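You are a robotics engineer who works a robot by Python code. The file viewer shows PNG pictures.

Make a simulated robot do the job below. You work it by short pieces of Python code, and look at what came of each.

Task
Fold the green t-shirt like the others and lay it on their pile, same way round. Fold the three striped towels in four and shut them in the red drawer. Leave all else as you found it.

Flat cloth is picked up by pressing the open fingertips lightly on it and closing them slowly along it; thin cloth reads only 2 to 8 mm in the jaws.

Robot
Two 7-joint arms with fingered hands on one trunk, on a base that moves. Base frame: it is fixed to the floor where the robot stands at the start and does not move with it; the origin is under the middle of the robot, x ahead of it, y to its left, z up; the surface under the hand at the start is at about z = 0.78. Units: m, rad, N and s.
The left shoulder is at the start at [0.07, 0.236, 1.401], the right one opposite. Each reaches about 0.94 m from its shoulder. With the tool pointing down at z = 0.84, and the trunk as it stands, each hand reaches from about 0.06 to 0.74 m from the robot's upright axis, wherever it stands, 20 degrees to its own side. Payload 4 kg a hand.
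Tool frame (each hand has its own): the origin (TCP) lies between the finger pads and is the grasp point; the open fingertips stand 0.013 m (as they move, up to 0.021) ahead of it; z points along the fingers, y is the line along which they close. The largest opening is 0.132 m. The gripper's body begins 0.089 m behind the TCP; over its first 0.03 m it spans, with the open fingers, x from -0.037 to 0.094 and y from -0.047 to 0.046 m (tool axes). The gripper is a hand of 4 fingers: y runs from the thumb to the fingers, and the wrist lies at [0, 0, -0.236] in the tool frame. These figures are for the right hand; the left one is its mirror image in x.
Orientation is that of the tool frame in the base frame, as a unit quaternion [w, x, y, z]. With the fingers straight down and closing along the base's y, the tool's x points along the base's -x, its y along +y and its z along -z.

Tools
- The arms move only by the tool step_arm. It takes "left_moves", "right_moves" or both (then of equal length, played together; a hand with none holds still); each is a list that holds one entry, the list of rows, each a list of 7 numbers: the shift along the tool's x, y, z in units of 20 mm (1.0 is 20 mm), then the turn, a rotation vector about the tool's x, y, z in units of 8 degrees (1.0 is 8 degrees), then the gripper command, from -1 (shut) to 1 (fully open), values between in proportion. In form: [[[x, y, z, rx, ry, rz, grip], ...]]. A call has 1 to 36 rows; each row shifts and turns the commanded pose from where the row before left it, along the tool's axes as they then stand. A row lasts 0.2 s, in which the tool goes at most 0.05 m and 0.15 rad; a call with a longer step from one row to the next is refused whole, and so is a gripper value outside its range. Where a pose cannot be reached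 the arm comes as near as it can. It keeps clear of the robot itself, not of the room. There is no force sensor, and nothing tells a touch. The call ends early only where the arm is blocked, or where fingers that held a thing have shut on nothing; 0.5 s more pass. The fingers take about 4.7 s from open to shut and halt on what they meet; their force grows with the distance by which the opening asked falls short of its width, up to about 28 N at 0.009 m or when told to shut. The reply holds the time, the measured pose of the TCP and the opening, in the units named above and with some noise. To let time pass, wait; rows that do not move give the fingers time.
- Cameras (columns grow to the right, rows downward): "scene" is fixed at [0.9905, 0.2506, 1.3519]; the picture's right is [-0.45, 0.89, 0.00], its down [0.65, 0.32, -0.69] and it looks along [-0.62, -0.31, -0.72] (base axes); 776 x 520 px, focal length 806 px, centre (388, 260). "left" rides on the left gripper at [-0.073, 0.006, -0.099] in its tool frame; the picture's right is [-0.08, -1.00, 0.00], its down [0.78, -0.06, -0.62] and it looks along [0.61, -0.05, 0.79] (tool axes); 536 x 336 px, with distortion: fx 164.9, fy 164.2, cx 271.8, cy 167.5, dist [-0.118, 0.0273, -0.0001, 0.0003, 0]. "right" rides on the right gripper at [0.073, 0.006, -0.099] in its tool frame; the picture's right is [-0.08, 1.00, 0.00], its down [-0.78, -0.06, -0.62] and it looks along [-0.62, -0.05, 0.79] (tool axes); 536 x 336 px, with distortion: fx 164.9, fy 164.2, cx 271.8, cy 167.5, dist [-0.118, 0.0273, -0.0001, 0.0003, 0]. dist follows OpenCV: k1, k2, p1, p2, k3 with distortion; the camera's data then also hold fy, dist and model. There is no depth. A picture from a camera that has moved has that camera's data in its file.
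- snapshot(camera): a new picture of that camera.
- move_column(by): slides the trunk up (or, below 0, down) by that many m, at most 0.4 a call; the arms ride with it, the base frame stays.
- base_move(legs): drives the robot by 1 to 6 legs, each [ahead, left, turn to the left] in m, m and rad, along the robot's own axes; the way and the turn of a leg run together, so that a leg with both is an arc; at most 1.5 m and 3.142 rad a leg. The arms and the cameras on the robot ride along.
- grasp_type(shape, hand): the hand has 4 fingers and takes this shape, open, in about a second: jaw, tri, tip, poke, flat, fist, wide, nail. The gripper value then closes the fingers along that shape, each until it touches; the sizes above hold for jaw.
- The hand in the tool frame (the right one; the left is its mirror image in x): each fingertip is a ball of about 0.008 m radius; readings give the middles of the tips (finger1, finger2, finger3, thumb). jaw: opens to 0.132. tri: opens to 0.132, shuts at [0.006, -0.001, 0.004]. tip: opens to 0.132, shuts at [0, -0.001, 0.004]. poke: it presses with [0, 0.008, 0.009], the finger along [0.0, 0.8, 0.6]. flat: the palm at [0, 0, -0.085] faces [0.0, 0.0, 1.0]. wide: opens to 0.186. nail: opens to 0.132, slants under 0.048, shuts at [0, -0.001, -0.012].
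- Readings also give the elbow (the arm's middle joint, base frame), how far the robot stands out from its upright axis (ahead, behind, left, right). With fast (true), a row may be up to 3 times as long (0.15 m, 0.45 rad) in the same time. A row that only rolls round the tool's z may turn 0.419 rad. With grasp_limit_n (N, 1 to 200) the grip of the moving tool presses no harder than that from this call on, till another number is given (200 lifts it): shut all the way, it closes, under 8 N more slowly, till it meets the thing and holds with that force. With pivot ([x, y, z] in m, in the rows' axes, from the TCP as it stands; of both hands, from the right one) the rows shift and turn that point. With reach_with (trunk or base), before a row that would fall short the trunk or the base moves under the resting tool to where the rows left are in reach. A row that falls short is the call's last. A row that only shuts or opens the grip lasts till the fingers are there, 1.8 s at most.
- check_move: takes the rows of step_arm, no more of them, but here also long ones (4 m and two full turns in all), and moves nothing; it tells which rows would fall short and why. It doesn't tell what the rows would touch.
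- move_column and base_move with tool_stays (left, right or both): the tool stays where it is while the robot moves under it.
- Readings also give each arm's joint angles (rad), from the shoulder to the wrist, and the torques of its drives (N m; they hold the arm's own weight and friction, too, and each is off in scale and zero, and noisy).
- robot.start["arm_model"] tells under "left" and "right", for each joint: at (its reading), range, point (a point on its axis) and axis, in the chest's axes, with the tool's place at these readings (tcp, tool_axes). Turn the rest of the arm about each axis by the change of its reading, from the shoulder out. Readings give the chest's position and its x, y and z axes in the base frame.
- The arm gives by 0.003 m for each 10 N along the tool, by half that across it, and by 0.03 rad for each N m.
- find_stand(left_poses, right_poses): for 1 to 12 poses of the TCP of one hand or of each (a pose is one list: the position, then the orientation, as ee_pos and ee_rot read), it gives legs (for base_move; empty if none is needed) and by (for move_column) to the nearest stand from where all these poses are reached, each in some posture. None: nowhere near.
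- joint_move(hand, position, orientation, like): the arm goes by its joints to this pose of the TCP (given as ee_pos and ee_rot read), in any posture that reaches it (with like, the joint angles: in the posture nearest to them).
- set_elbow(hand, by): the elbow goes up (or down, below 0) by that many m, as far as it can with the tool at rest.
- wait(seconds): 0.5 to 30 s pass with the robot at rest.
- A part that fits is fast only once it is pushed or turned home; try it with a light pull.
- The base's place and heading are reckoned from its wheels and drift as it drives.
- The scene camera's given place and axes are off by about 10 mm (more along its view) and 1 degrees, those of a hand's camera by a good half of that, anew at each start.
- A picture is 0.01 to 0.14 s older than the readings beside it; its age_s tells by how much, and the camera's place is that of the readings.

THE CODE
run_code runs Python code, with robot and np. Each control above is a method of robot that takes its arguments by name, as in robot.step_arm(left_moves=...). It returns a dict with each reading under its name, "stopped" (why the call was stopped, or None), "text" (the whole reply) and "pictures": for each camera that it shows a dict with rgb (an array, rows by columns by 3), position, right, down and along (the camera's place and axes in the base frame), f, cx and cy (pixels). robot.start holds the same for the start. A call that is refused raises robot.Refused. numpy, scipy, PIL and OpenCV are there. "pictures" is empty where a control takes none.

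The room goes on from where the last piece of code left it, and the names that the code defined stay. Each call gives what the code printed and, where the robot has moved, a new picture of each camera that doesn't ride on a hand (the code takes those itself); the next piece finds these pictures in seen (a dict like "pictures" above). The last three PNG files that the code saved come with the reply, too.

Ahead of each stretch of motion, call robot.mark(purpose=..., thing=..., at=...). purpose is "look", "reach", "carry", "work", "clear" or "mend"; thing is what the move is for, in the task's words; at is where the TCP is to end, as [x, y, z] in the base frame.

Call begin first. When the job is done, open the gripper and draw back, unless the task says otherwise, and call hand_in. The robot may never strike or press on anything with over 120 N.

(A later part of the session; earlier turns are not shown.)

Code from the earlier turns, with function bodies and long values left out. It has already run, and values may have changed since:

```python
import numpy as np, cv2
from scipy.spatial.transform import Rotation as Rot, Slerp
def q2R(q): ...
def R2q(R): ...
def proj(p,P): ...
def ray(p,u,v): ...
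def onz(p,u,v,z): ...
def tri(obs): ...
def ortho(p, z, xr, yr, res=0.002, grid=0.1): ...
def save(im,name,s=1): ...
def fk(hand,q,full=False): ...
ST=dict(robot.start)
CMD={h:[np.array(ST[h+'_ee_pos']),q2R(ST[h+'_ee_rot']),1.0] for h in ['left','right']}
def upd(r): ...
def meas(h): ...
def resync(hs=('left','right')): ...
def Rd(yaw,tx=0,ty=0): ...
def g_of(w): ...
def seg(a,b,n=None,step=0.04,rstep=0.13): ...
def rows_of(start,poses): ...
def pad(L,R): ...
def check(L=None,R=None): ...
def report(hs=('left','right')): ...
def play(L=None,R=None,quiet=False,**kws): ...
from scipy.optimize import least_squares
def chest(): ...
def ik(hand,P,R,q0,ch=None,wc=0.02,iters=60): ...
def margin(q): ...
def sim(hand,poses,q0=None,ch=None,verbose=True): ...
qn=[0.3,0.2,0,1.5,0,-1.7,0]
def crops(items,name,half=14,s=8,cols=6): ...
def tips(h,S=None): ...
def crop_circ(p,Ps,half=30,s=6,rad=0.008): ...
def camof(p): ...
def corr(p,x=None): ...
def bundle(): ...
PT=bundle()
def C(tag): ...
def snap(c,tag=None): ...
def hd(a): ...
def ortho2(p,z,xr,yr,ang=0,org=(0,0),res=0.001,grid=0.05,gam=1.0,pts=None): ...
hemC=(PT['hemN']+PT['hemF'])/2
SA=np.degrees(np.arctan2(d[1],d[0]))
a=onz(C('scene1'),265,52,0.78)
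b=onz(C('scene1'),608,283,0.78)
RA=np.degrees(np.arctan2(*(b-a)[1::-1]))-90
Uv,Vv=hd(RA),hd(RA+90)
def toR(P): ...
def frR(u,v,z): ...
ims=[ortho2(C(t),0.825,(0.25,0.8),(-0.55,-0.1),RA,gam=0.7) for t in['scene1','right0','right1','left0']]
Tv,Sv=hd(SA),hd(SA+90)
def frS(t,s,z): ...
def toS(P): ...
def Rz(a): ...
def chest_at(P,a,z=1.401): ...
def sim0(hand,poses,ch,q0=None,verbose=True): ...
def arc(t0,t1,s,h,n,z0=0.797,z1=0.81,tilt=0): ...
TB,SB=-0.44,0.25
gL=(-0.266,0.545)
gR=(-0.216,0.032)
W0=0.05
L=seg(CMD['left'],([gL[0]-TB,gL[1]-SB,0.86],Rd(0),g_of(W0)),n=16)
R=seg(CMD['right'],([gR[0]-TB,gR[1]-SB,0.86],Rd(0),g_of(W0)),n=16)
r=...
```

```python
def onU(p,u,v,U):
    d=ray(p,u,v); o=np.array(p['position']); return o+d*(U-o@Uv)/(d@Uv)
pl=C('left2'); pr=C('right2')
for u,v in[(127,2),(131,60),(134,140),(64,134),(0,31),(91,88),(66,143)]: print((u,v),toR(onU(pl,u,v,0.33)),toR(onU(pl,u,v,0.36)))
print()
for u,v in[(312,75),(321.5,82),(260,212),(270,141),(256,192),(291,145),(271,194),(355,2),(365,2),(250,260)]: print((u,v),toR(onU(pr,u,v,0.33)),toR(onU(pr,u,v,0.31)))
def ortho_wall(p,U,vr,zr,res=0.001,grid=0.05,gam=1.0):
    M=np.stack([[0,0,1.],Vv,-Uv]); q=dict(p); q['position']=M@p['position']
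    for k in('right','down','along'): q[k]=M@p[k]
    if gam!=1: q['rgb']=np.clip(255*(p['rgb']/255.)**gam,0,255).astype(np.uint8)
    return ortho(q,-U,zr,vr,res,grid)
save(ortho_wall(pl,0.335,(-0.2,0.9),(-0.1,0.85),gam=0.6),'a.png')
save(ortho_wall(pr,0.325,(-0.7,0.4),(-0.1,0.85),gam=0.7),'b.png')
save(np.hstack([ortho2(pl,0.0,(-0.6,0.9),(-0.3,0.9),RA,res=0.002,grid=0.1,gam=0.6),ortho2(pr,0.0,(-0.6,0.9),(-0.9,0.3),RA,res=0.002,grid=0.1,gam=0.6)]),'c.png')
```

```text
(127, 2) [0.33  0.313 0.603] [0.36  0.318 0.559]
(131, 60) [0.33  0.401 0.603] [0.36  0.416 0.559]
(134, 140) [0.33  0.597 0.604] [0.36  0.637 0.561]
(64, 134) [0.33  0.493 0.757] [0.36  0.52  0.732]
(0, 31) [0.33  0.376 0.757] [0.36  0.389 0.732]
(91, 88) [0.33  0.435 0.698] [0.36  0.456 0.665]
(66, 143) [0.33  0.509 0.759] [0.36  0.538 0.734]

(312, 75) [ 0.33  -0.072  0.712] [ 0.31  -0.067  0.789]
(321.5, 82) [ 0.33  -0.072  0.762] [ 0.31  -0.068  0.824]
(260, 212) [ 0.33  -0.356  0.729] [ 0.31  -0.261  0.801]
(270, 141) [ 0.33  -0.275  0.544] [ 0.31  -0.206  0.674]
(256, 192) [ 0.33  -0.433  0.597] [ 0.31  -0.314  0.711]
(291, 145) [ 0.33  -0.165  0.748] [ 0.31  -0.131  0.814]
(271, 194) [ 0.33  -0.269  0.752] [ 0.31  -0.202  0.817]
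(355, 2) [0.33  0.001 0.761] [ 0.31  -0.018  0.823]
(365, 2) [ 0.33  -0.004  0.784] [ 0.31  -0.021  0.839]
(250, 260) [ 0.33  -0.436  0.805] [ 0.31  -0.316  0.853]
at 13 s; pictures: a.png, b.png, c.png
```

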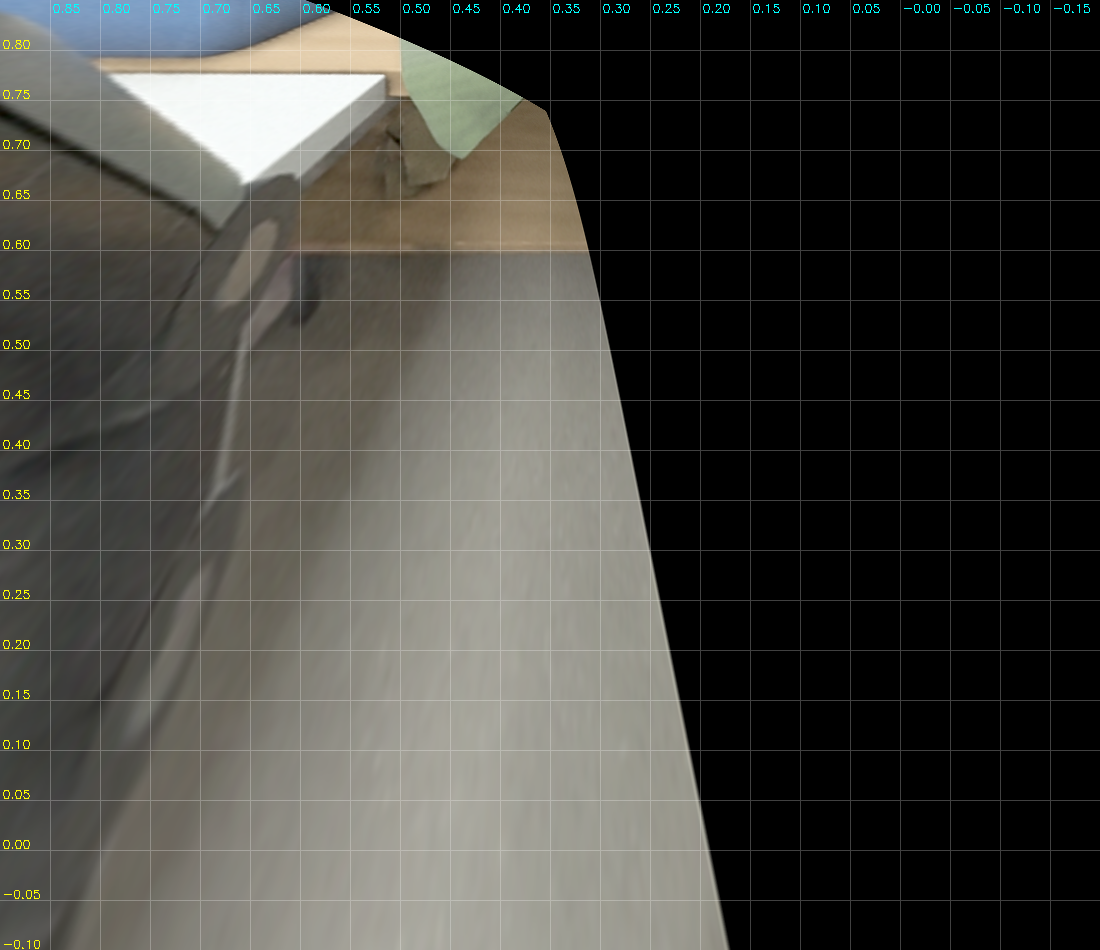

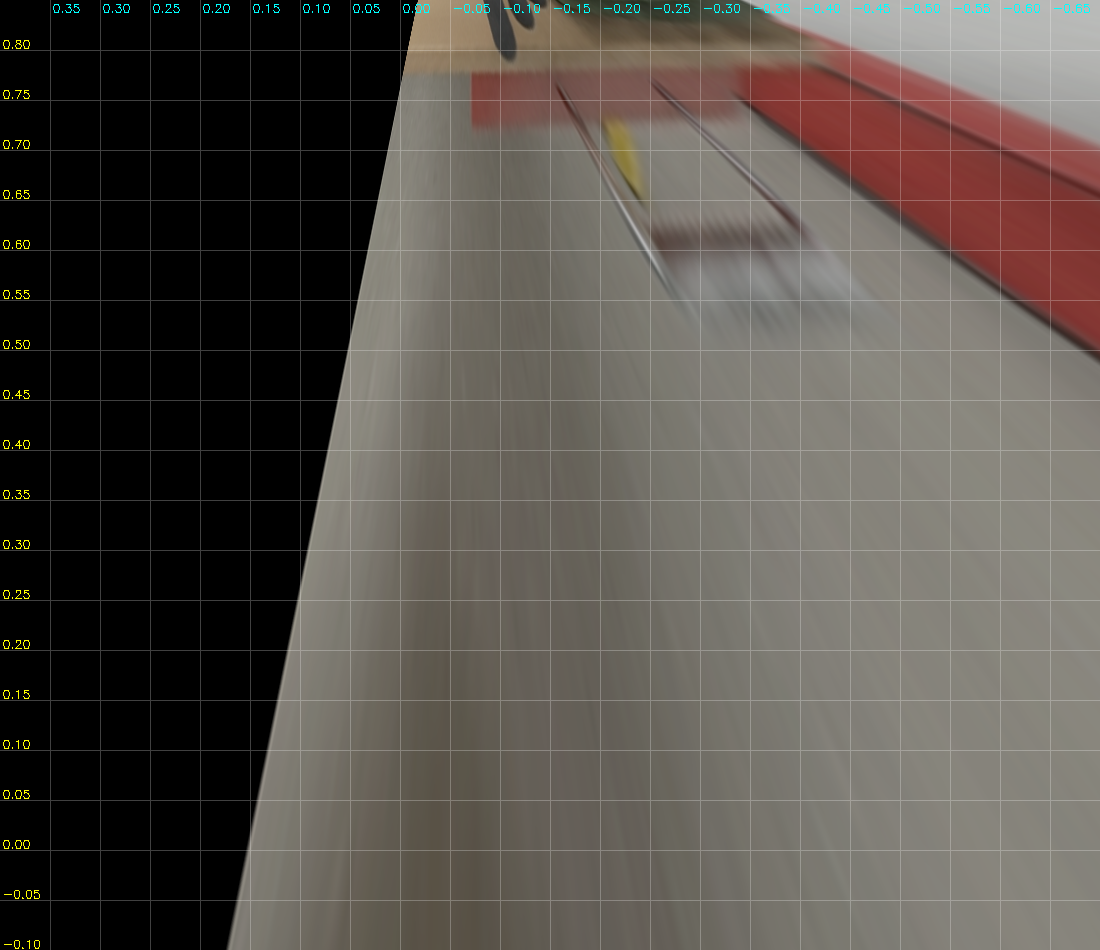

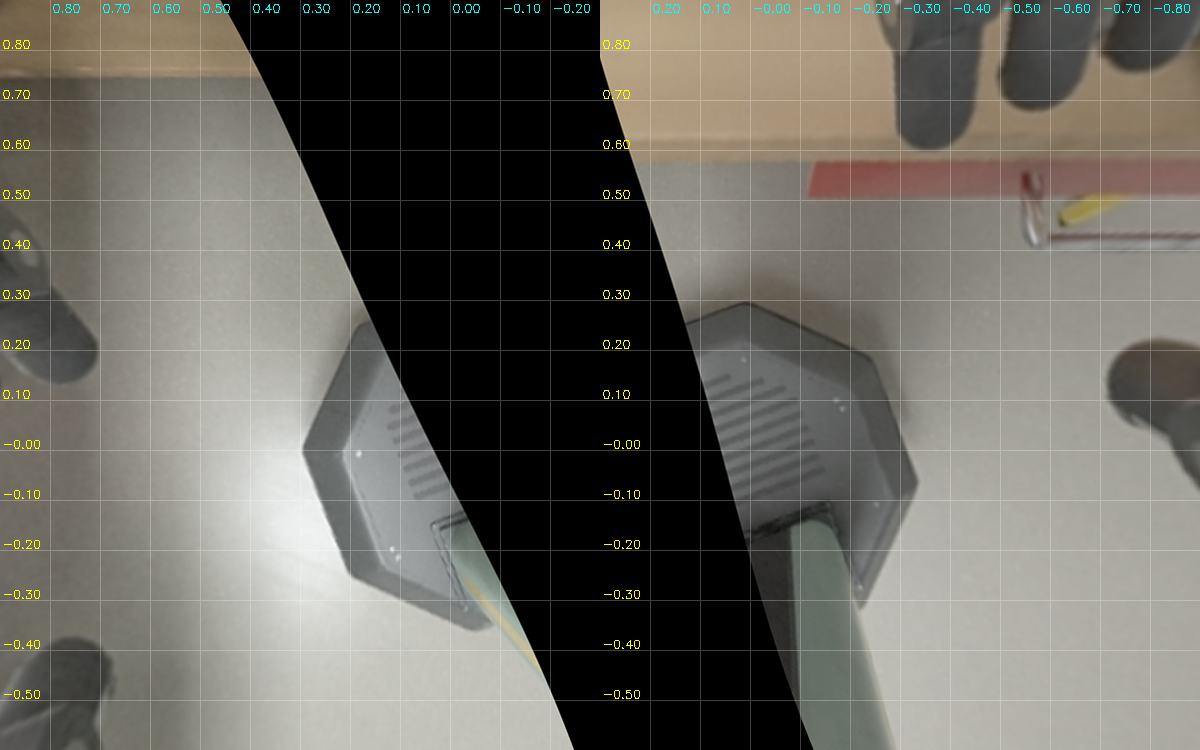

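```python
def base(): x,y,a=ST['robot x, y, heading']; return np.array([x,y,0.]),np.degrees(a)
def leg_to(P,a):
    p0,a0=base(); d=Rz(-a0)@(np.array([P[0],P[1],0])-p0); th=np.radians(a-a0)
    if abs(th)>1e-4:
        M=np.array([[np.sin(th),-(1-np.cos(th))],[1-np.cos(th),np.sin(th)]])/th; d=np.linalg.solve(M,d[:2])
    return [float(d[0]),float(d[1]),float(th)]
def ride(p0,a0,c0,hs=('left','right')):
    p1,a1=base()
    for h in hs:
        CMD[h][0]=Rz(a1-a0)@(CMD[h][0]-p0)+p1; CMD[h][1]=Rz(a1-a0)@CMD[h][1]
def drive(P,a,**kw):
    p0,a0=base(); r=robot.base_move(legs=[leg_to(P,a)],**kw); upd(r)
    if r['stopped']: print('STOPPED',r['stopped'])
    ts=kw.get('tool_stays')
    ride(p0,a0,0,[h for h in('left','right') if ts not in(h,'both')])
    print('base',toR(base()[0]),round(base()[1],2),'wanted',toR(np.array([P[0],P[1],0])),round(a,2)); report(); return r
r=drive(frS(TB,SB,0),SA)
for h in['left','right']: print(toS(meas(h)[0]))
for c in['left','right']: snap(c,c+'3')
snap('scene','scene3'); S3=dict(ST)
save(np.vstack([crop_circ(C('scene3'),tips('left')),crop_circ(C('scene3'),tips('right'))]),'a.png')
save(np.hstack([ortho2(C('left3'),0.785,(-0.45,0.1),(0.35,0.85),SA,hemC),ortho2(C('right3'),0.785,(-0.45,0.1),(-0.3,0.2),SA,hemC)]),'b.png')
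```

```text
base [0.261 0.142 0.   ] -9.45 wanted [0.257 0.137 0.   ] -9.43
left [0.5139 0.2956 0.8604] err mm [-0.1 -4.8  0.4] rot err deg [ 0.1 -0.1  0.1] w 0.0501 q [-0.75  0.1  -0.1   2.33  1.16 -1.57 -1.02]
right [ 0.4774 -0.2184  0.8607] err mm [-1.6 -4.6  0.7] rot err deg [ 0.1 -0.2 -0.2] w 0.0502 q [-0.69  0.21 -0.23  2.31  0.36 -1.6  -0.05]
[-0.261  0.543  0.86 ]
[-0.213  0.029  0.861]
at 15 s; pictures: scene, a.png, b.png
```

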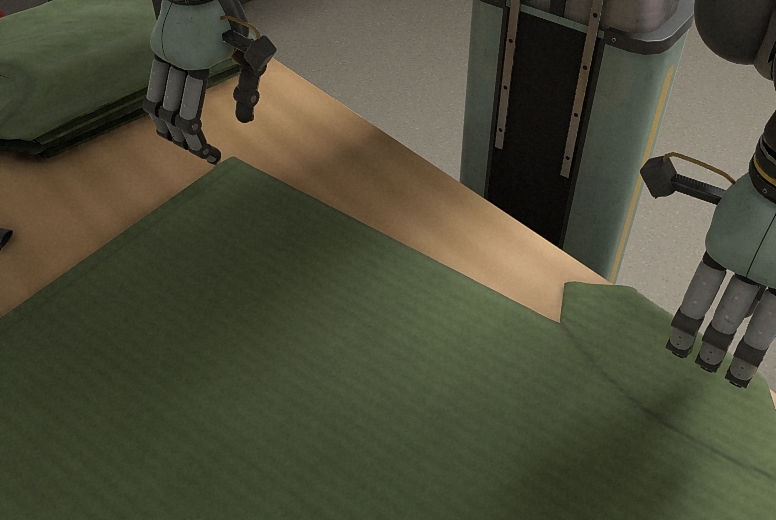

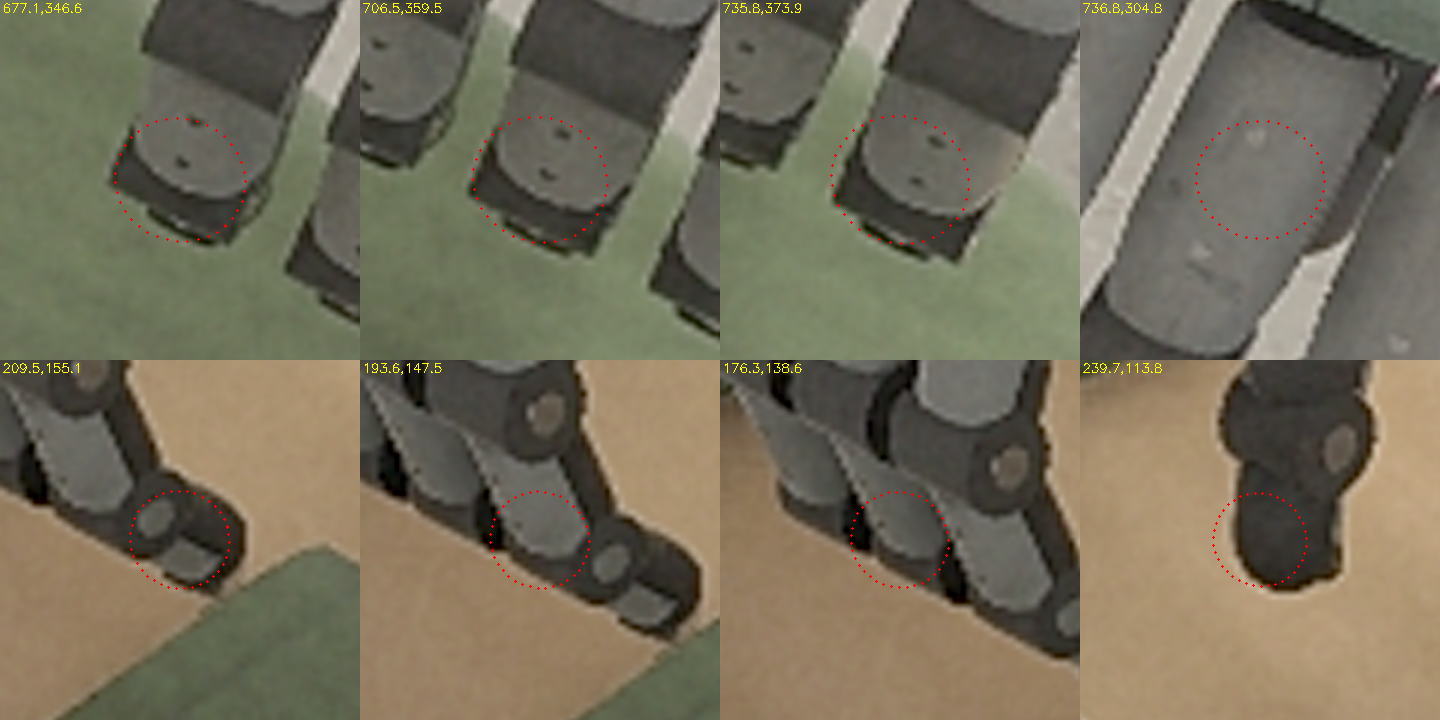

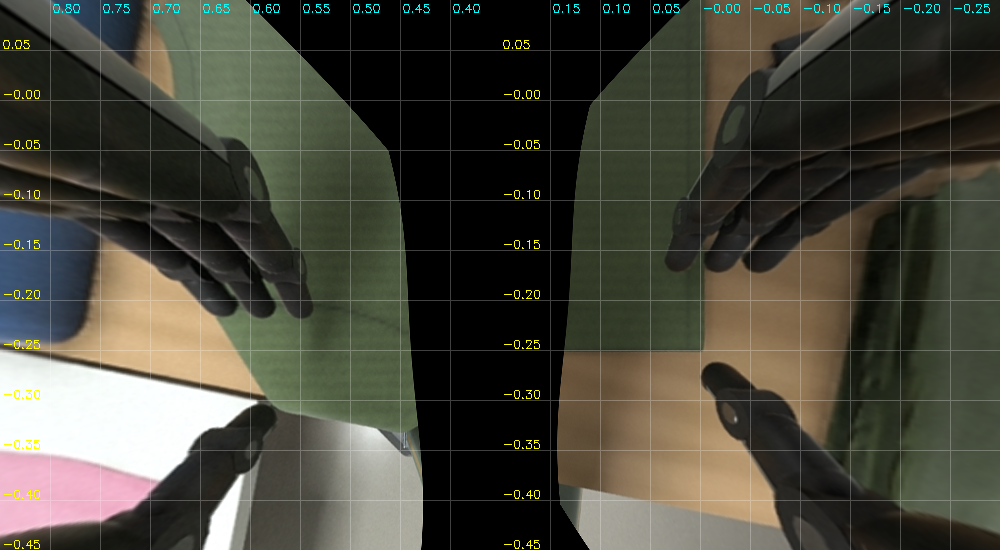

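```python
resync()
def force(h,tau0):
    q=np.array(ST[h+'_joint angles']); p,Rt,pts,axs=fk(h,q,True); J=np.cross(axs,p-pts).T
    dt=np.array(ST[h+'_joint torques'])-tau0
    return np.round(chest()[1]@np.linalg.lstsq(J.T,-dt,rcond=None)[0],1)
RG=Rd(SA,-1.7); g0=g_of(W0)
robot.mark(purpose='reach',thing='green t-shirt, near sleeve and hem corner',at=[float(v) for v in frS(*gR,0.795)])
play(seg(CMD['left'],(frS(*gL,0.803),RG,g0),n=4),seg(CMD['right'],(frS(*gR,0.803),RG,g0),n=4))
T0={h:np.array(ST[h+'_joint torques']) for h in['left','right']}
def touch_rep(hs=('left','right')):
    for h in hs: print(h,'z',meas(h)[0][2],'dz',round((meas(h)[0][2]-CMD[h][0][2])*1000,1),'F',force(h,T0[h]),'w',ST[h+'_grip_width'],'tips',np.round(np.array(ST[h+'_fingertips'])[:,1:]*1000,1).tolist(),'tipz',np.round(tips(h)[:,2]-0.008,4))
touch_rep()
play(seg(CMD['left'],(frS(*gL,0.794),RG,g0),n=2),seg(CMD['right'],(frS(*gR,0.794),RG,g0),n=2),quiet=True)
touch_rep()
save(np.hstack([snap('left')['rgb'],snap('right')['rgb']]),'a.png',1.6)
```

```text
left [0.5114 0.2969 0.8371] err mm [ 2.3 -2.  34.1] rot err deg [0.1 1.  0.1] w 0.0501 q [-0.7  -0.15  0.05  2.26  1.18 -1.48 -1.3 ]
right [ 0.4753 -0.216   0.8318] err mm [ 0.9 -0.6 28.8] rot err deg [ 0.1  0.6 -0.1] w 0.0502 q [-0.7   0.16 -0.22  2.23  0.36 -1.5  -0.09]
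left z 0.8371 dz 34.1 F [0. 0. 0.] w 0.0501 tips [[33.2, 5.3], [32.8, 4.1], [32.3, 4.7], [-34.7, 2.8]] tipz [0.8242 0.8254 0.8248 0.8259]
right z 0.8318 dz 28.8 F [0. 0. 0.] w 0.0502 tips [[32.3, 5.2], [33.2, 5.2], [33.8, 4.7], [-34.3, 3.1]] tipz [0.8192 0.8192 0.8197 0.8201]
left z 0.8372 dz 43.2 F [ 0.3  0.4 -3.9] w 0.0501 tips [[33.2, 5.3], [32.8, 4.1], [32.3, 4.7], [-34.7, 2.8]] tipz [0.8242 0.8254 0.8249 0.8261]
right z 0.8279 dz 33.9 F [-1.5  0.2  1.7] w 0.0502 tips [[32.3, 5.2], [33.2, 5.2], [33.8, 4.7], [-34.3, 3.1]] tipz [0.8152 0.8152 0.8157 0.8163]
at 17 s; pictures: scene, a.png
```

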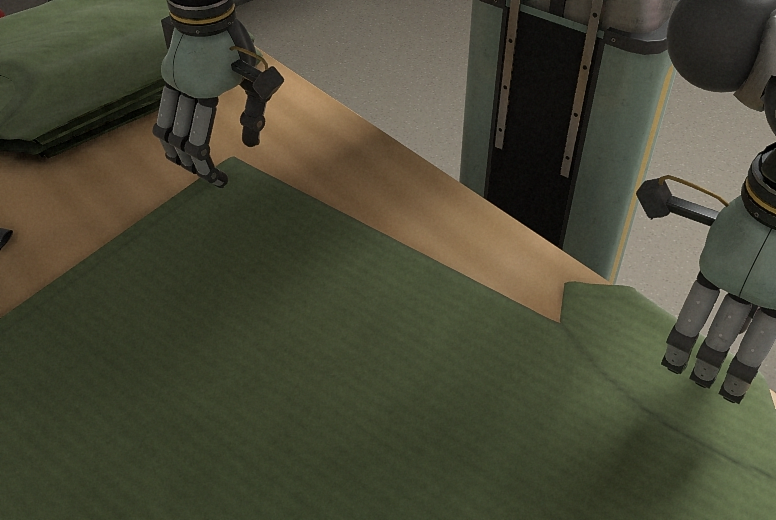

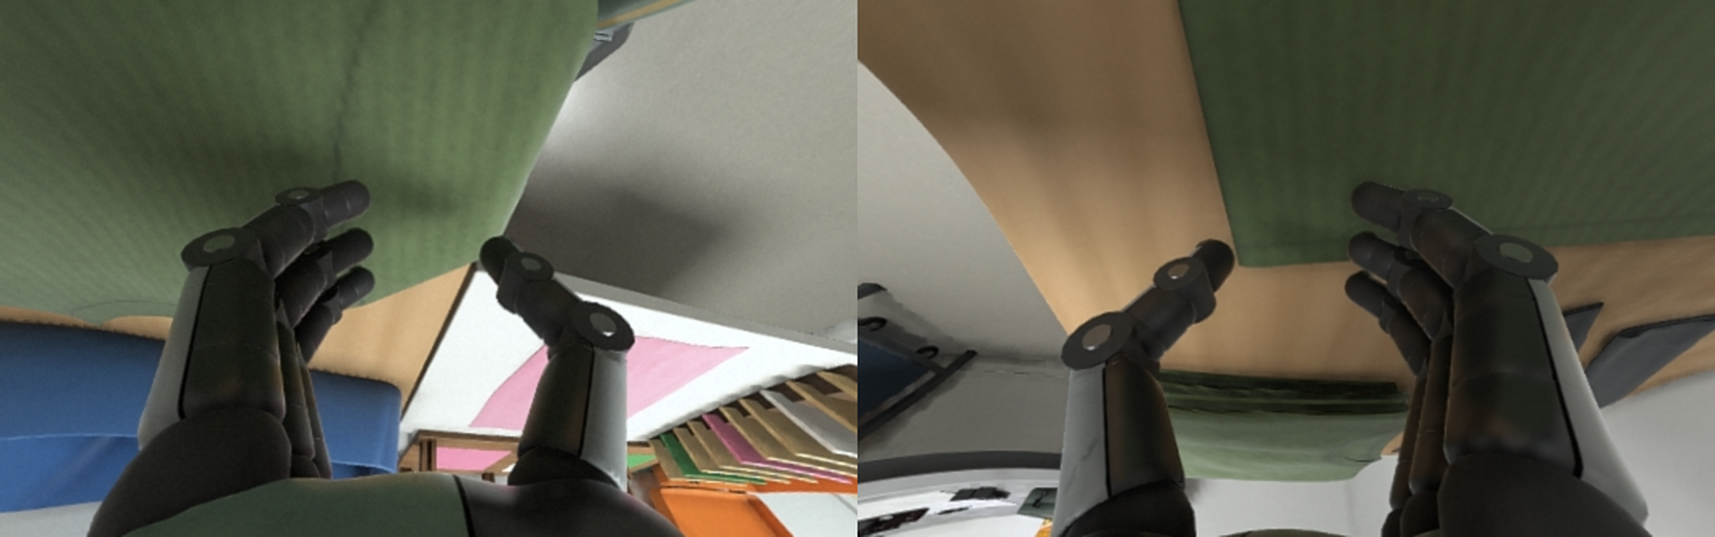

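```python
print({k:v for k,v in ST.items() if k not in('arm_model',)})
resync()
r=check(seg(CMD['left'],(frS(*gL,0.80),RG,g0),n=4),seg(CMD['right'],(frS(*gR,0.80),RG,g0),n=4))
```

```text
{'stopped': None, 'text': 'time: 0.0\nleft_ee_pos: [0.4779, 0.2067, 0.9646]\nleft_ee_rot: [0.004, -0.001, 1.0, 0.0]\nleft_grip_width: 0.132\nleft_shape: jaw\nleft_fingertips: [[-0.0232, 0.0728, 0.0054], [-0.0002, 0.0742, 0.0047], [0.022, 0.0739, 0.005], [0.0001, -0.0752, 0.0036]]\nleft_joint angles: [1.518, 0.717, -1.894, 1.857, -1.232, -0.147, -2.019]\nleft_joint torques: [20.24, 1.25, 6.68, 0.13, 0.07, -0.22, 0.08]\nleft_elbow: [0.3501, 0.4421, 1.3762]\nright_ee_pos: [0.5381, -0.2338, 0.9555]\nright_ee_rot: [0.003, -0.003, 1.0, -0.001]\nright_grip_width: 0.132\nright_shape: jaw\nright_fingertips: [[0.0237, 0.0738, 0.0045], [0.0004, 0.0738, 0.0043], [-0.0232, 0.0744, 0.0045], [0.0005, -0.0755, 0.0046]]\nright_joint angles: [0.271, -0.023, 0.03, 1.726, -0.077, -1.988, -1.527]\nright_joint torques: [15.26, -0.21, -0.29, 9.01, 0.04, -0.09, 0.03]\nright_elbow: [0.193, -0.2292, 1.0752]\ntrunk travel left (down, up): [-0.88, 0.06]\nrobot x, y, heading: [0.0007, 0.0013, 0.0]\nstands out: [0.58, 0.29, 0.52, 0.32]\nchest position: [0.0049, 0.0007, 1.4006]\nchest axes: [[1.0, 0.0001, -0.0034], [-0.0001, 1.0, -0.0005], [0.0034, 0.0005, 1.0]]', 'time': 16.7, 'left_ee_pos': [0.5109, 0.2969, 0.8372], 'left_ee_rot': [0.003, 0.762, 0.648, 0.004], 'left_grip_width': 0.0501, 'left_shape': 'jaw', 'left_fingertips': [[-0.0229, 0.0332, 0.0053], [0.0004, 0.0328, 0.0041], [0.0234, 0.0323, 0.0047], [-0.0004, -0.0347, 0.0028]], 'left_joint angles': [-0.702, -0.152, 0.049, 2.258, 1.175, -1.48, -1.304], 'left_joint torques': [-3.22, -0.5, -1.16, 6.77, 0.17, -0.16, 0.07], 'left_elbow': [0.197, 0.2371, 1.1189], 'right_ee_pos':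 [0.4749, -0.2169, 0.8279], 'right_ee_rot': [0.006, 0.763, 0.646, 0.005], 'right_grip_width': 0.0502, 'right_shape': 'jaw', 'right_fingertips': [[0.0225, 0.0323, 0.0052], [0.0009, 0.0332, 0.0052], [-0.0235, 0.0338, 0.0047], [-0.0003, -0.0343, 0.0031]], 'right_joint angles': [-0.702, 0.143, -0.206, 2.222, 0.354, -1.489, -0.103], 'right_joint torques': [-2.22, 0.96, 0.03, 9.35, -0.03, 0.05, 0.06], 'right_elbow': [0.119, -0.2198, 1.1179], 'trunk travel left (down, up)': [-0.88, 0.06], 'robot x, y, heading': [0.2947, 0.0392, -0.165], 'stands out': [0.29, 0.29, 0.34, 0.34], 'chest position': [0.2924, 0.0341, 1.4009], 'chest axes': [[0.9862, -0.1654, 0.0001], [0.1654, 0.9862, 0.0], [0.0, 0.0, 1.0]], 'pictures': {'scene': {'position': array([0.9905, 0.2506, 1.3519]), 'right': array([-0.4489,  0.8936,  0.    ]), 'down': array([ 0.6461,  0.3246, -0.6907]), 'along': array([-0.6172, -0.3101, -0.7231]), 'f': 806.4, 'cx': 388.0, 'cy': 260.0, 'age_s': 0.124, 'rgb': array([[[ 60,  55,  49],
        [ 59,  54,  49],
        [ 60,  55,  49],
        ...,
        [120, 113, 102],
        [121, 115, 106],
        [116, 111, 102]],

       [[ 53,  48,  45],
        [ 56,  53,  48],
        [ 61,  58,  52],
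        ...,
        [121, 115, 103],
        [125, 118, 107],
        [120, 113, 104]],

       [[ 55,  51,  48],
        [ 55,  51,  48],
        [ 59,  55,  50],
        ...,
        [122, 115, 103],
        [122, 117, 105],
        [123, 118, 105]],

       ...,

       [[ 83,  92,  63],
        [ 82,  92,  63],
        [ 82,  93,  64],
        ...,
        [ 88,  99,  66],
        [ 88,  99,  67],
        [ 88,  98,  67]],

       [[ 88,  97,  69],
        [ 84,  96,  65],
        [ 85,  95,  65],
        ...,
        [ 92, 103,  71],
        [ 93, 103,  72],
        [ 93, 103,  73]],

       [[ 90,  99,  72],
        [ 85,  97,  68],
        [ 86,  96,  68],
        ...,
        [ 92, 103,  72],
        [ 90, 101,  70],
        [ 90, 101,  71]]], shape=(520, 776, 3), dtype=uint8)}, 'right': {'position': array([ 0.4639, -0.2266,  1.0551]), 'right': array([ 0.0738,  0.9973, -0.0018]), 'down': array([ 0.781 , -0.0567,  0.622 ]), 'along': array([ 0.6201, -0.0474, -0.783 ]), 'f': 164.9, 'cx': 271.8, 'cy': 167.5, 'fy': 164.2, 'dist': array([-1.18e-01,  2.73e-02, -1.00e-04,  3.00e-04,  0.00e+00]), 'model': 'radial', 'age_s': 0.136, 'rgb': array([[[ 74,  84,  59],
        [ 73,  83,  58],
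        [ 72,  82,  57],
        ...,
        [199, 167, 126],
        [198, 167, 125],
        [197, 165, 124]],

       [[ 75,  85,  60],
        [ 73,  83,  59],
        [ 72,  82,  58],
        ...,
        [198, 166, 125],
        [198, 166, 124],
        [198, 166, 125]],

       [[ 75,  86,  62],
        [ 76,  85,  61],
        [ 75,  84,  60],
        ...,
        [199, 166, 125],
        [198, 166, 125],
        [198, 166, 125]],

       ...,

       [[146, 146, 142],
        [146, 146, 141],
        [146, 146, 142],
        ...,
        [202, 204, 201],
        [200, 203, 199],
        [199, 202, 199]],

       [[144, 145, 141],
        [144, 144, 140],
        [144, 144, 140],
        ...,
        [203, 205, 203],
        [201, 204, 201],
        [199, 203, 199]],

       [[144, 145, 140],
        [143, 144, 139],
        [142, 143, 139],
        ...,
        [204, 206, 204],
        [201, 204, 201],
        [200, 204, 200]]], shape=(336, 536, 3), dtype=uint8)}, 'left': {'position': array([0.551 , 0.2116, 1.0638]), 'right': array([ 7.74e-02, -9.97e-01,  5.00e-04]), 'down': array([-0.7896, -0.061 ,  0.6105]), 'along': array([-0.6087, -0.0476, -0.792 ]), 'f': 164.9, 'cx': 271.8, 'cy': 167.5, 'fy': 164.2, 'dist': array([-1.18e-01,  2.73e-02, -1.00e-04,  3.00e-04,  0.00e+00]), 'model': 'radial', 'age_s': 0.112, 'rgb': array([[[166, 141, 103],
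        [165, 138, 101],
        [167, 141, 104],
        ...,
        [ 92, 104,  79],
        [ 92, 105,  79],
        [ 92, 106,  79]],

       [[168, 142, 103],
        [167, 141, 104],
        [167, 141, 105],
        ...,
        [ 91, 104,  79],
        [ 91, 104,  79],
        [ 91, 104,  78]],

       [[166, 141, 103],
        [166, 141, 103],
        [167, 141, 104],
        ...,
        [ 90, 103,  78],
        [ 91, 103,  78],
        [ 92, 105,  80]],

       ...,

       [[219, 227, 225],
        [222, 230, 228],
        [222, 230, 227],
        ...,
        [ 37,  36,  31],
        [ 37,  37,  31],
        [ 43,  43,  38]],

       [[221, 229, 227],
        [223, 230, 228],
        [222, 229, 227],
        ...,
        [ 35,  34,  29],
        [ 36,  36,  30],
        [ 37,  36,  31]],

       [[221, 229, 227],
        [219, 229, 225],
        [220, 228, 226],
        ...,
        [ 34,  35,  31],
        [ 34,  35,  30],
        [ 35,  36,  29]]], shape=(336, 536, 3), dtype=uint8)}}, "right joints allow a turn about the tool's z of": [3.665, -3.84], "left joints allow a turn about the tool's z of": [0.0, -4.538], 'left hand out of reach, approached as far as the arm can': "row 1 (row 1: the arm would meet the robot's body; short by 0.005 m and 0.0 rad)"}
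left hand would fall short: row 1, 2, 3, 4 (row 1: the arm would meet the robot's body; short by 0.009 m and 0.0 rad; another posture of the arm reaches the last pose; with reach_with the robot looks for a place from which the rows are in reach)
left fingertips at the last pose, as now bent (base frame): [[0.538, 0.271, 0.796], [0.542, 0.294, 0.796], [0.546, 0.316, 0.796], [0.475, 0.305, 0.796]]
right fingertips at the last pose, as now bent (base frame): [[0.511, -0.198, 0.795], [0.507, -0.22, 0.795], [0.504, -0.243, 0.795], [0.441, -0.209, 0.795]]
at 17 s; pictures: scene
```

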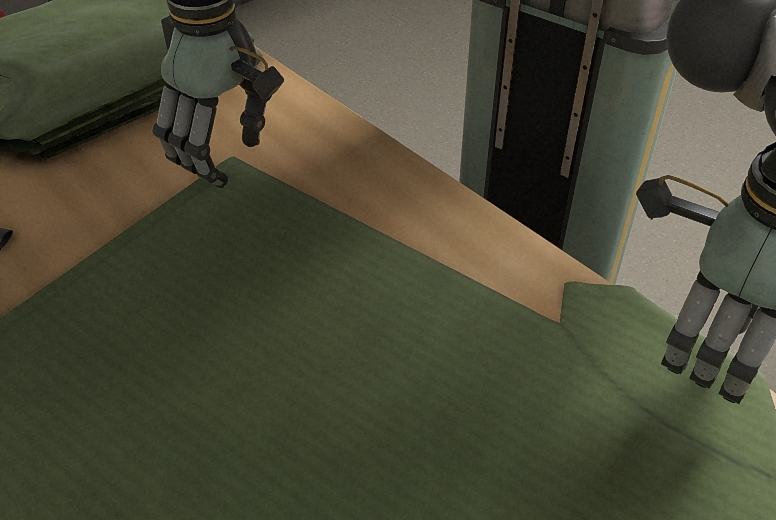

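```python
for k in [k for k in ST if 'reach' in k or k in('pictures','text')]: ST.pop(k)
def upd(r):
    global LAST
    LAST=r
    for k,v in r.items():
        if k not in('pictures','text') and 'reach' not in k: ST[k]=v
def check(L=None,R=None,quiet=False):
    L,R=pad(L,R); kw={}
    if L: kw['left_moves']=[rows_of(CMD['left'],L[:36])]
    if R: kw['right_moves']=[rows_of(CMD['right'],R[:36])]
    r=robot.check_move(**kw); ok='fall short' not in r['text']
    if not ok or not quiet: print('\n'.join(l for l in r['text'].split('\n') if 'fingertips' not in l))
    return ok
class Short(Exception): pass
def play(L=None,R=None,quiet=False,chk=True,**kws):
    L,R=pad(L,R); n=len(L or R); r=None; hs=[h for h,X in(('left',L),('right',R)) if X]
    for i in range(0,n,36):
        kw=dict(kws)
        if chk and not check(L and L[i:i+36],R and R[i:i+36],True): raise Short('check failed')
        if L: kw['left_moves']=[rows_of(CMD['left'],L[i:i+36])]
        if R: kw['right_moves']=[rows_of(CMD['right'],R[i:i+36])]
        r=robot.step_arm(**kw); upd(r)
        if L: CMD['left']=[np.array(L[i:i+36][-1][0]),L[i:i+36][-1][1],L[i:i+36][-1][2]]
        if R: CMD['right']=[np.array(R[i:i+36][-1][0]),R[i:i+36][-1][1],R[i:i+36][-1][2]]
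        bad=[(k,v) for k,v in r.items() if 'reach' in k]
        if r['stopped'] or bad:
            print('STOPPED',r['stopped'],bad); report(); resync(hs); raise Short('stopped')
    if not quiet: report(hs)
    return r
def manifold(hand,P,R,q0,ch=None,js=np.arange(-1.4,1.41,0.2)):
    cp,Cc=ch or chest(); Pc=Cc.T@(P-cp); Rc=Cc.T@R
    for j5 in js:
        def f(x):
            q=np.r_[x[:4],j5,x[4:]]; p,Rt=fk(hand,q); return np.r_[p-Pc,0.3*Rot.from_matrix(Rc@Rt.T).as_rotvec()]
        s=least_squares(f,np.delete(q0,4)); q=np.r_[s.x[:4],j5,s.x[4:]]
        print(round(j5,2),np.round(q,2),'elbow',np.round(fk(hand,q,True)[2][3],3),round(s.cost,6))
manifold('left',*meas('left'),np.array(ST['left_joint angles']))
print(fk('left',ST['left_joint angles'],True)[2][3])
```

```text
-1.4 [-0.68  0.61  0.06  2.23 -1.4  -1.06  1.75] elbow [-0.087  0.435 -0.241] 0.0
-1.2 [-0.63  0.86 -0.15  2.25 -1.2  -0.99  1.86] elbow [-0.046  0.495 -0.204] 0.0
-1.0 [-0.56 -0.51  0.77  2.26 -1.   -1.48  0.11] elbow [-0.081  0.085 -0.278] 0.0
-0.8 [-0.62 -0.49  0.68  2.27 -0.8  -1.47 -0.01] elbow [-0.097  0.089 -0.272] 0.0
-0.6 [-0.66 -0.47  0.6   2.28 -0.6  -1.46 -0.14] elbow [-0.11   0.094 -0.266] 0.0
-0.4 [-0.7  -0.44  0.52  2.28 -0.4  -1.46 -0.27] elbow [-0.12   0.1   -0.262] 0.0
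-0.2 [-0.73 -0.41  0.45  2.29 -0.2  -1.46 -0.4 ] elbow [-0.129  0.108 -0.26 ] 0.0
-0.0 [-0.75 -0.38  0.38  2.29 -0.   -1.46 -0.53] elbow [-0.135  0.116 -0.259] 0.0
0.2 [-0.76 -0.35  0.31  2.29  0.2  -1.46 -0.65] elbow [-0.14   0.126 -0.26 ] 0.0
0.4 [-0.76 -0.31  0.25  2.28  0.4  -1.46 -0.78] elbow [-0.142  0.137 -0.262] 0.0
0.6 [-0.75 -0.27  0.19  2.28  0.6  -1.46 -0.91] elbow [-0.142  0.149 -0.267] 0.0
0.8 [-0.74 -0.22  0.13  2.27  0.8  -1.47 -1.04] elbow [-0.14   0.163 -0.272] 0.0
1.0 [-0.72 -0.17  0.08  2.26  1.   -1.48 -1.16] elbow [-0.136  0.179 -0.279] 0.0
1.2 [-0.69 -0.11  0.02  2.25  1.2  -1.49 -1.29] elbow [-0.131  0.197 -0.285] 0.0
1.4 [-0.67 -0.04 -0.03  2.23  1.4  -1.51 -1.39] elbow [-0.124  0.22  -0.292] 0.0
[-0.13167849  0.18377913 -0.2826725 ]
at 17 s; pictures: none, as the robot has not moved
```

```python
robot.mark(purpose='reach',thing='green t-shirt, near sleeve and hem corner',at=[float(v) for v in frS(*gR,0.795)])
drive(frS(TB-0.005,0.29,0),SA,tool_stays='both'); resync()
play(seg(CMD['left'],(frS(*gL,0.803),RG,g0),n=3),seg(CMD['right'],(frS(*gR,0.803),RG,g0),n=3))
T0={h:np.array(ST[h+'_joint torques']) for h in['left','right']}
touch_rep()
play(seg(CMD['left'],(frS(*gL,0.795),RG,g0),n=2),seg(CMD['right'],(frS(*gR,0.795),RG,g0),n=2),quiet=True)
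touch_rep()
save(np.hstack([snap('left')['rgb'],snap('right')['rgb']]),'a.png',1.6)
```

```text
base [0.241 0.17  0.   ] -9.74 wanted [0.244 0.175 0.   ] -9.43
left [0.5109 0.2973 0.8367] err mm [ 0.   0.4 -0.5] rot err deg [0. 0. 0.] w 0.0501 q [-0.71  0.07 -0.21  2.26  1.22 -1.47 -1.01]
right [ 0.4747 -0.2165  0.8277] err mm [-0.2  0.4 -0.2] rot err deg [-0.1 -0.1 -0.2] w 0.0502 q [-0.68 -0.01 -0.01  2.21  0.3  -1.5  -0.3 ]
left [0.5083 0.299  0.8028] err mm [-0.8  0.1 -0.2] rot err deg [ 0.1 -0.   0.1] w 0.0501 q [-0.83 -0.14  0.2   2.2  -0.24 -1.33  0.  ]
right [ 0.4739 -0.2146  0.8026] err mm [-0.5  0.8 -0.4] rot err deg [-0.1  0.2  0.3] w 0.0502 q [-0.68 -0.07  0.02  2.14  0.29 -1.42 -0.35]
left z 0.8028 dz -0.2 F [0. 0. 0.] w 0.0501 tips [[33.2, 5.3], [32.8, 4.1], [32.3, 4.7], [-34.7, 2.8]] tipz [0.7905 0.7917 0.7911 0.791 ]
right z 0.8026 dz -0.4 F [0. 0. 0.] w 0.0502 tips [[32.3, 5.2], [33.2, 5.2], [33.8, 4.7], [-34.3, 3.1]] tipz [0.7902 0.7903 0.7909 0.7906]
left z 0.7967 dz 1.7 F [-0.9  0.4  5.2] w 0.0501 tips [[33.2, 5.3], [32.8, 4.1], [32.3, 4.7], [-34.7, 2.8]] tipz [0.7844 0.7856 0.785  0.7849]
right z 0.7968 dz 1.8 F [-0.5 -0.4  3.9] w 0.0502 tips [[32.3, 5.2], [33.2, 5.2], [33.8, 4.7], [-35.4, 2.7]] tipz [0.7846 0.7847 0.7852 0.7849]
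at 22 s; pictures: scene, a.png
```

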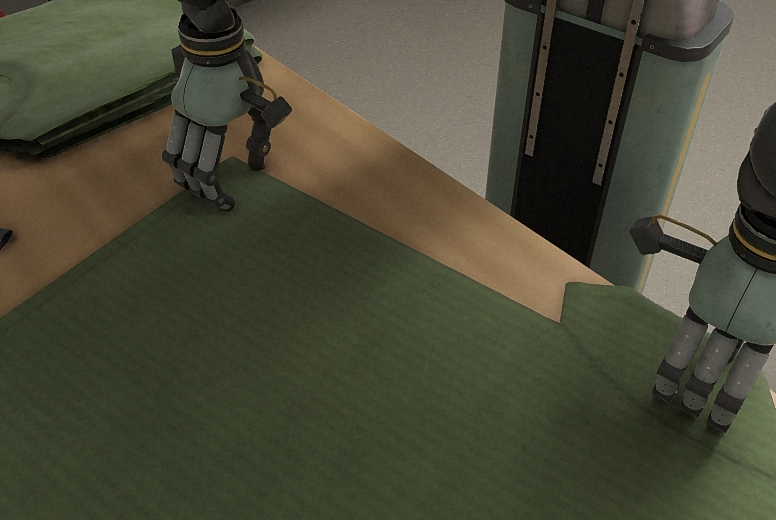

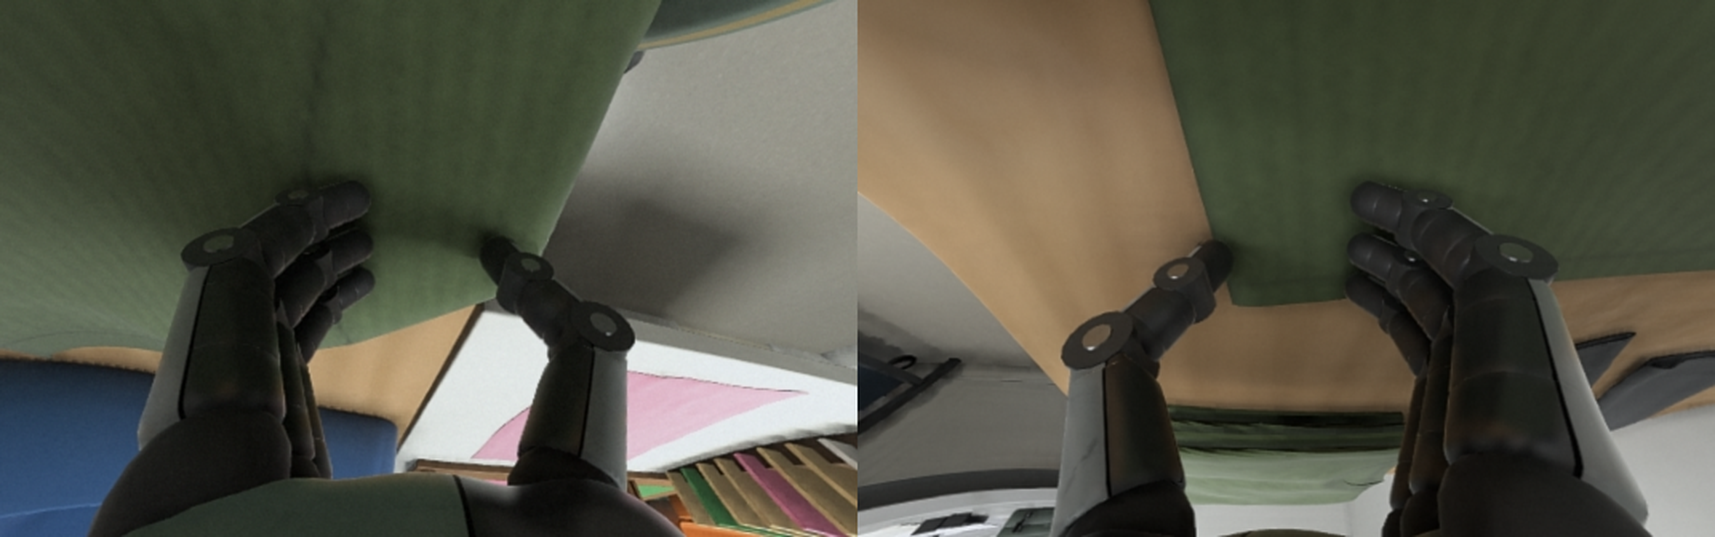

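```python
robot.mark(purpose='work',thing='green t-shirt, pinch the near side',at=[float(v) for v in frS(*gR,0.795)])
play(seg(CMD['left'],(frS(*gL,0.7945),RG,-1),n=10),seg(CMD['right'],(frS(*gR,0.7945),RG,-1),n=10),quiet=True)
touch_rep(); print(ST['time'])
save(np.hstack([snap('left')['rgb'],snap('right')['rgb']]),'a.png',1.6)
```

```text
left z 0.7957 dz 1.2 F [ 1.6 -0.1 -0.5] w 0.0018 tips [[-3.6, -1.2], [10.9, 5.1], [-3.7, -0.4], [1.8, -3.2]] tipz [0.7888 0.7829 0.788  0.791 ]
right z 0.7966 dz 2.1 F [-0.1  0.5  3.8] w 0.0052 tips [[0.8, 0.8], [13.7, 5.5], [-0.4, 0.3], [-1.8, -0.8]] tipz [0.7878 0.7835 0.7883 0.7893]
26.1
at 26 s; pictures: scene, a.png
```

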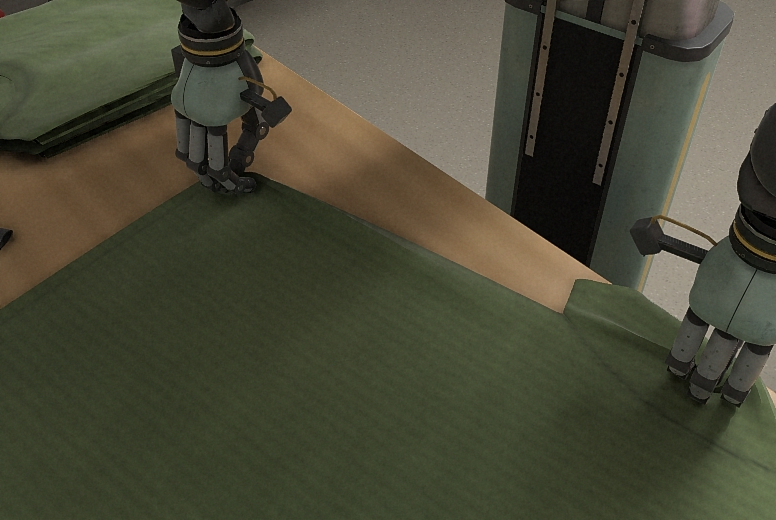

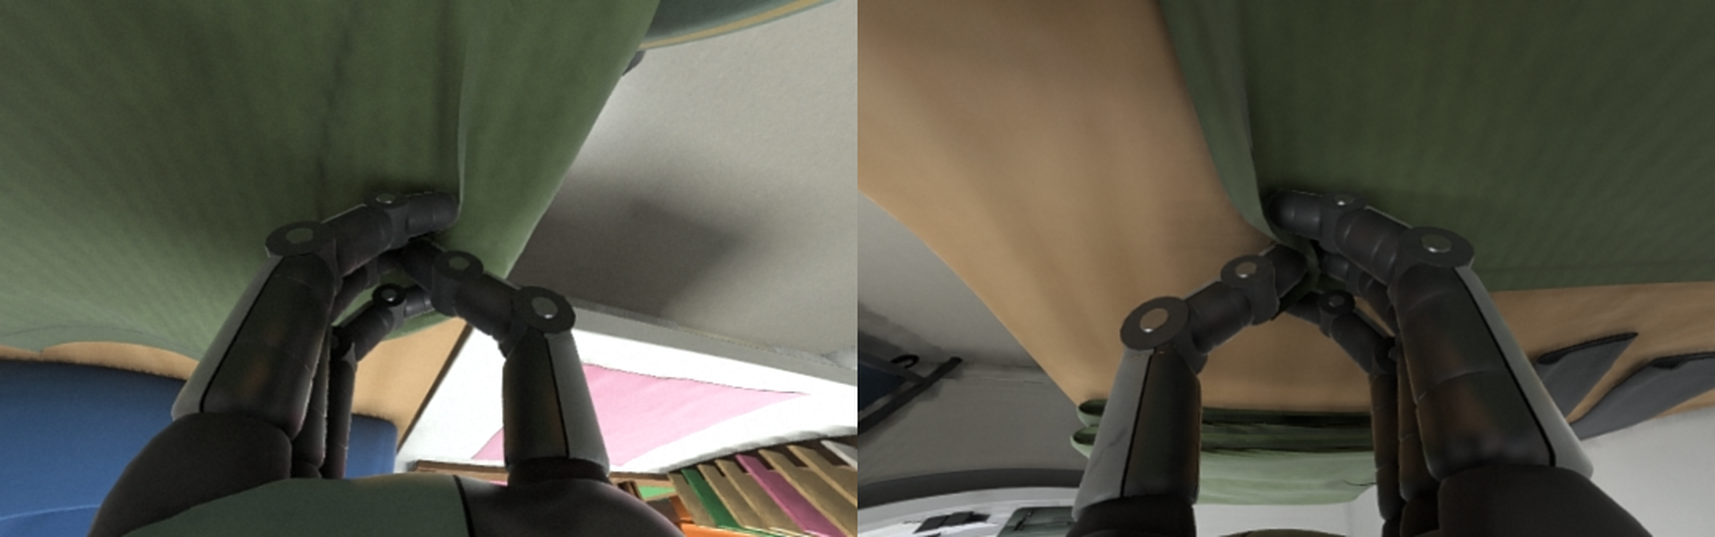

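```python
robot.mark(purpose='work',thing='green t-shirt, fold the near side in',at=[float(v) for v in frS(-0.04,gR[1],0.81)])
play(seg(CMD['left'],(frS(gL[0]+0.02,gL[1],0.85),RG,-1),n=4),seg(CMD['right'],(frS(gR[0]+0.013,gR[1],0.835),RG,-1),n=4))
touch_rep()
save(np.hstack([snap('left')['rgb'],snap('right')['rgb']]),'a.png',1.6)
```

```text
STOPPED stopped in row 2 (left hand): the held thing left the tool; the commanded pose is now the measured one []
left [0.5147 0.2984 0.8102] err mm [-14.2   2.8 -39.8] rot err deg [ 0.1 -0.   0.1] w 0.0 q [-0.82 -0.17  0.19  2.22 -0.14 -1.36 -0.12]
right [ 0.4778 -0.2157  0.8053] err mm [ -9.4   1.8 -29.7] rot err deg [-0.1  0.2  0.2] w 0.0008 q [-0.67 -0.06  0.01  2.14  0.29 -1.44 -0.34]
Traceback (most recent call last):
  File "code23", line 3, in <module>
    play(seg(CMD['left'],(frS(gL[0]+0.02,gL[1],0.85),RG,-1),n=4),seg(CMD['right'],(frS(gR[0]+0.013,gR[1],0.835),RG,-1),n=4))
    ~~~~^^^^^^^^^^^^^^^^^^^^^^^^^^^^^^^^^^^^^^^^^^^^^^^^^^^^^^^^^^^^^^^^^^^^^^^^^^^^^^^^^^^^^^^^^^^^^^^^^^^^^^^^^^^^^^^^^^^^
  File "code20", line 28, in play
    print('STOPPED',r['stopped'],bad); report(); resync(hs); raise Short('stopped')
                                                             ^^^^^^^^^^^^^^^^^^^^^^
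Short: stopped
at 27 s; pictures: scene
```

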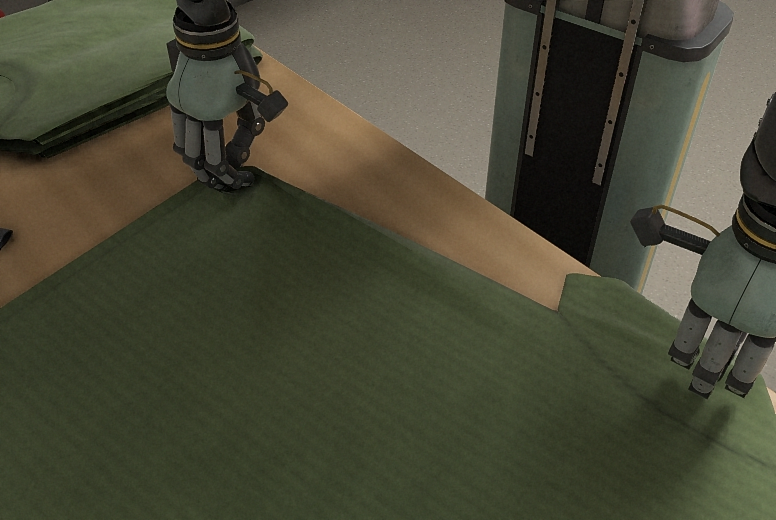

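```python
touch_rep()
pl=snap('left');pr=snap('right');ps=snap('scene')
def gam(im,g=0.7): return np.clip(255*(im/255.)**g,0,255).astype(np.uint8)
save(gam(np.hstack([pl['rgb'][70:240,170:370],pr['rgb'][70:240,170:370]])),'a.png',4)
save(gam(ps['rgb'][110:240,140:340]),'b.png',5)
save(ortho2(ps,0.785,(-0.45,0.2),(-0.2,0.7),SA,hemC),'c.png')
```

```text
left z 0.8102 dz 0.0 F [-2.   0.2  3.4] w 0.0 tips [[-8.3, -1.4], [12.1, 6.4], [-8.3, -0.5], [3.8, -3.3]] tipz [0.8033 0.7962 0.8025 0.8056]
right z 0.8053 dz 0.0 F [-1.6  0.8  1.5] w 0.0008 tips [[-2.7, 1.6], [14.4, 5.7], [-4.3, -1.6], [-0.9, -1.1]] tipz [0.7956 0.792  0.7988 0.7984]
at 28 s; pictures: a.png, b.png, c.png
```

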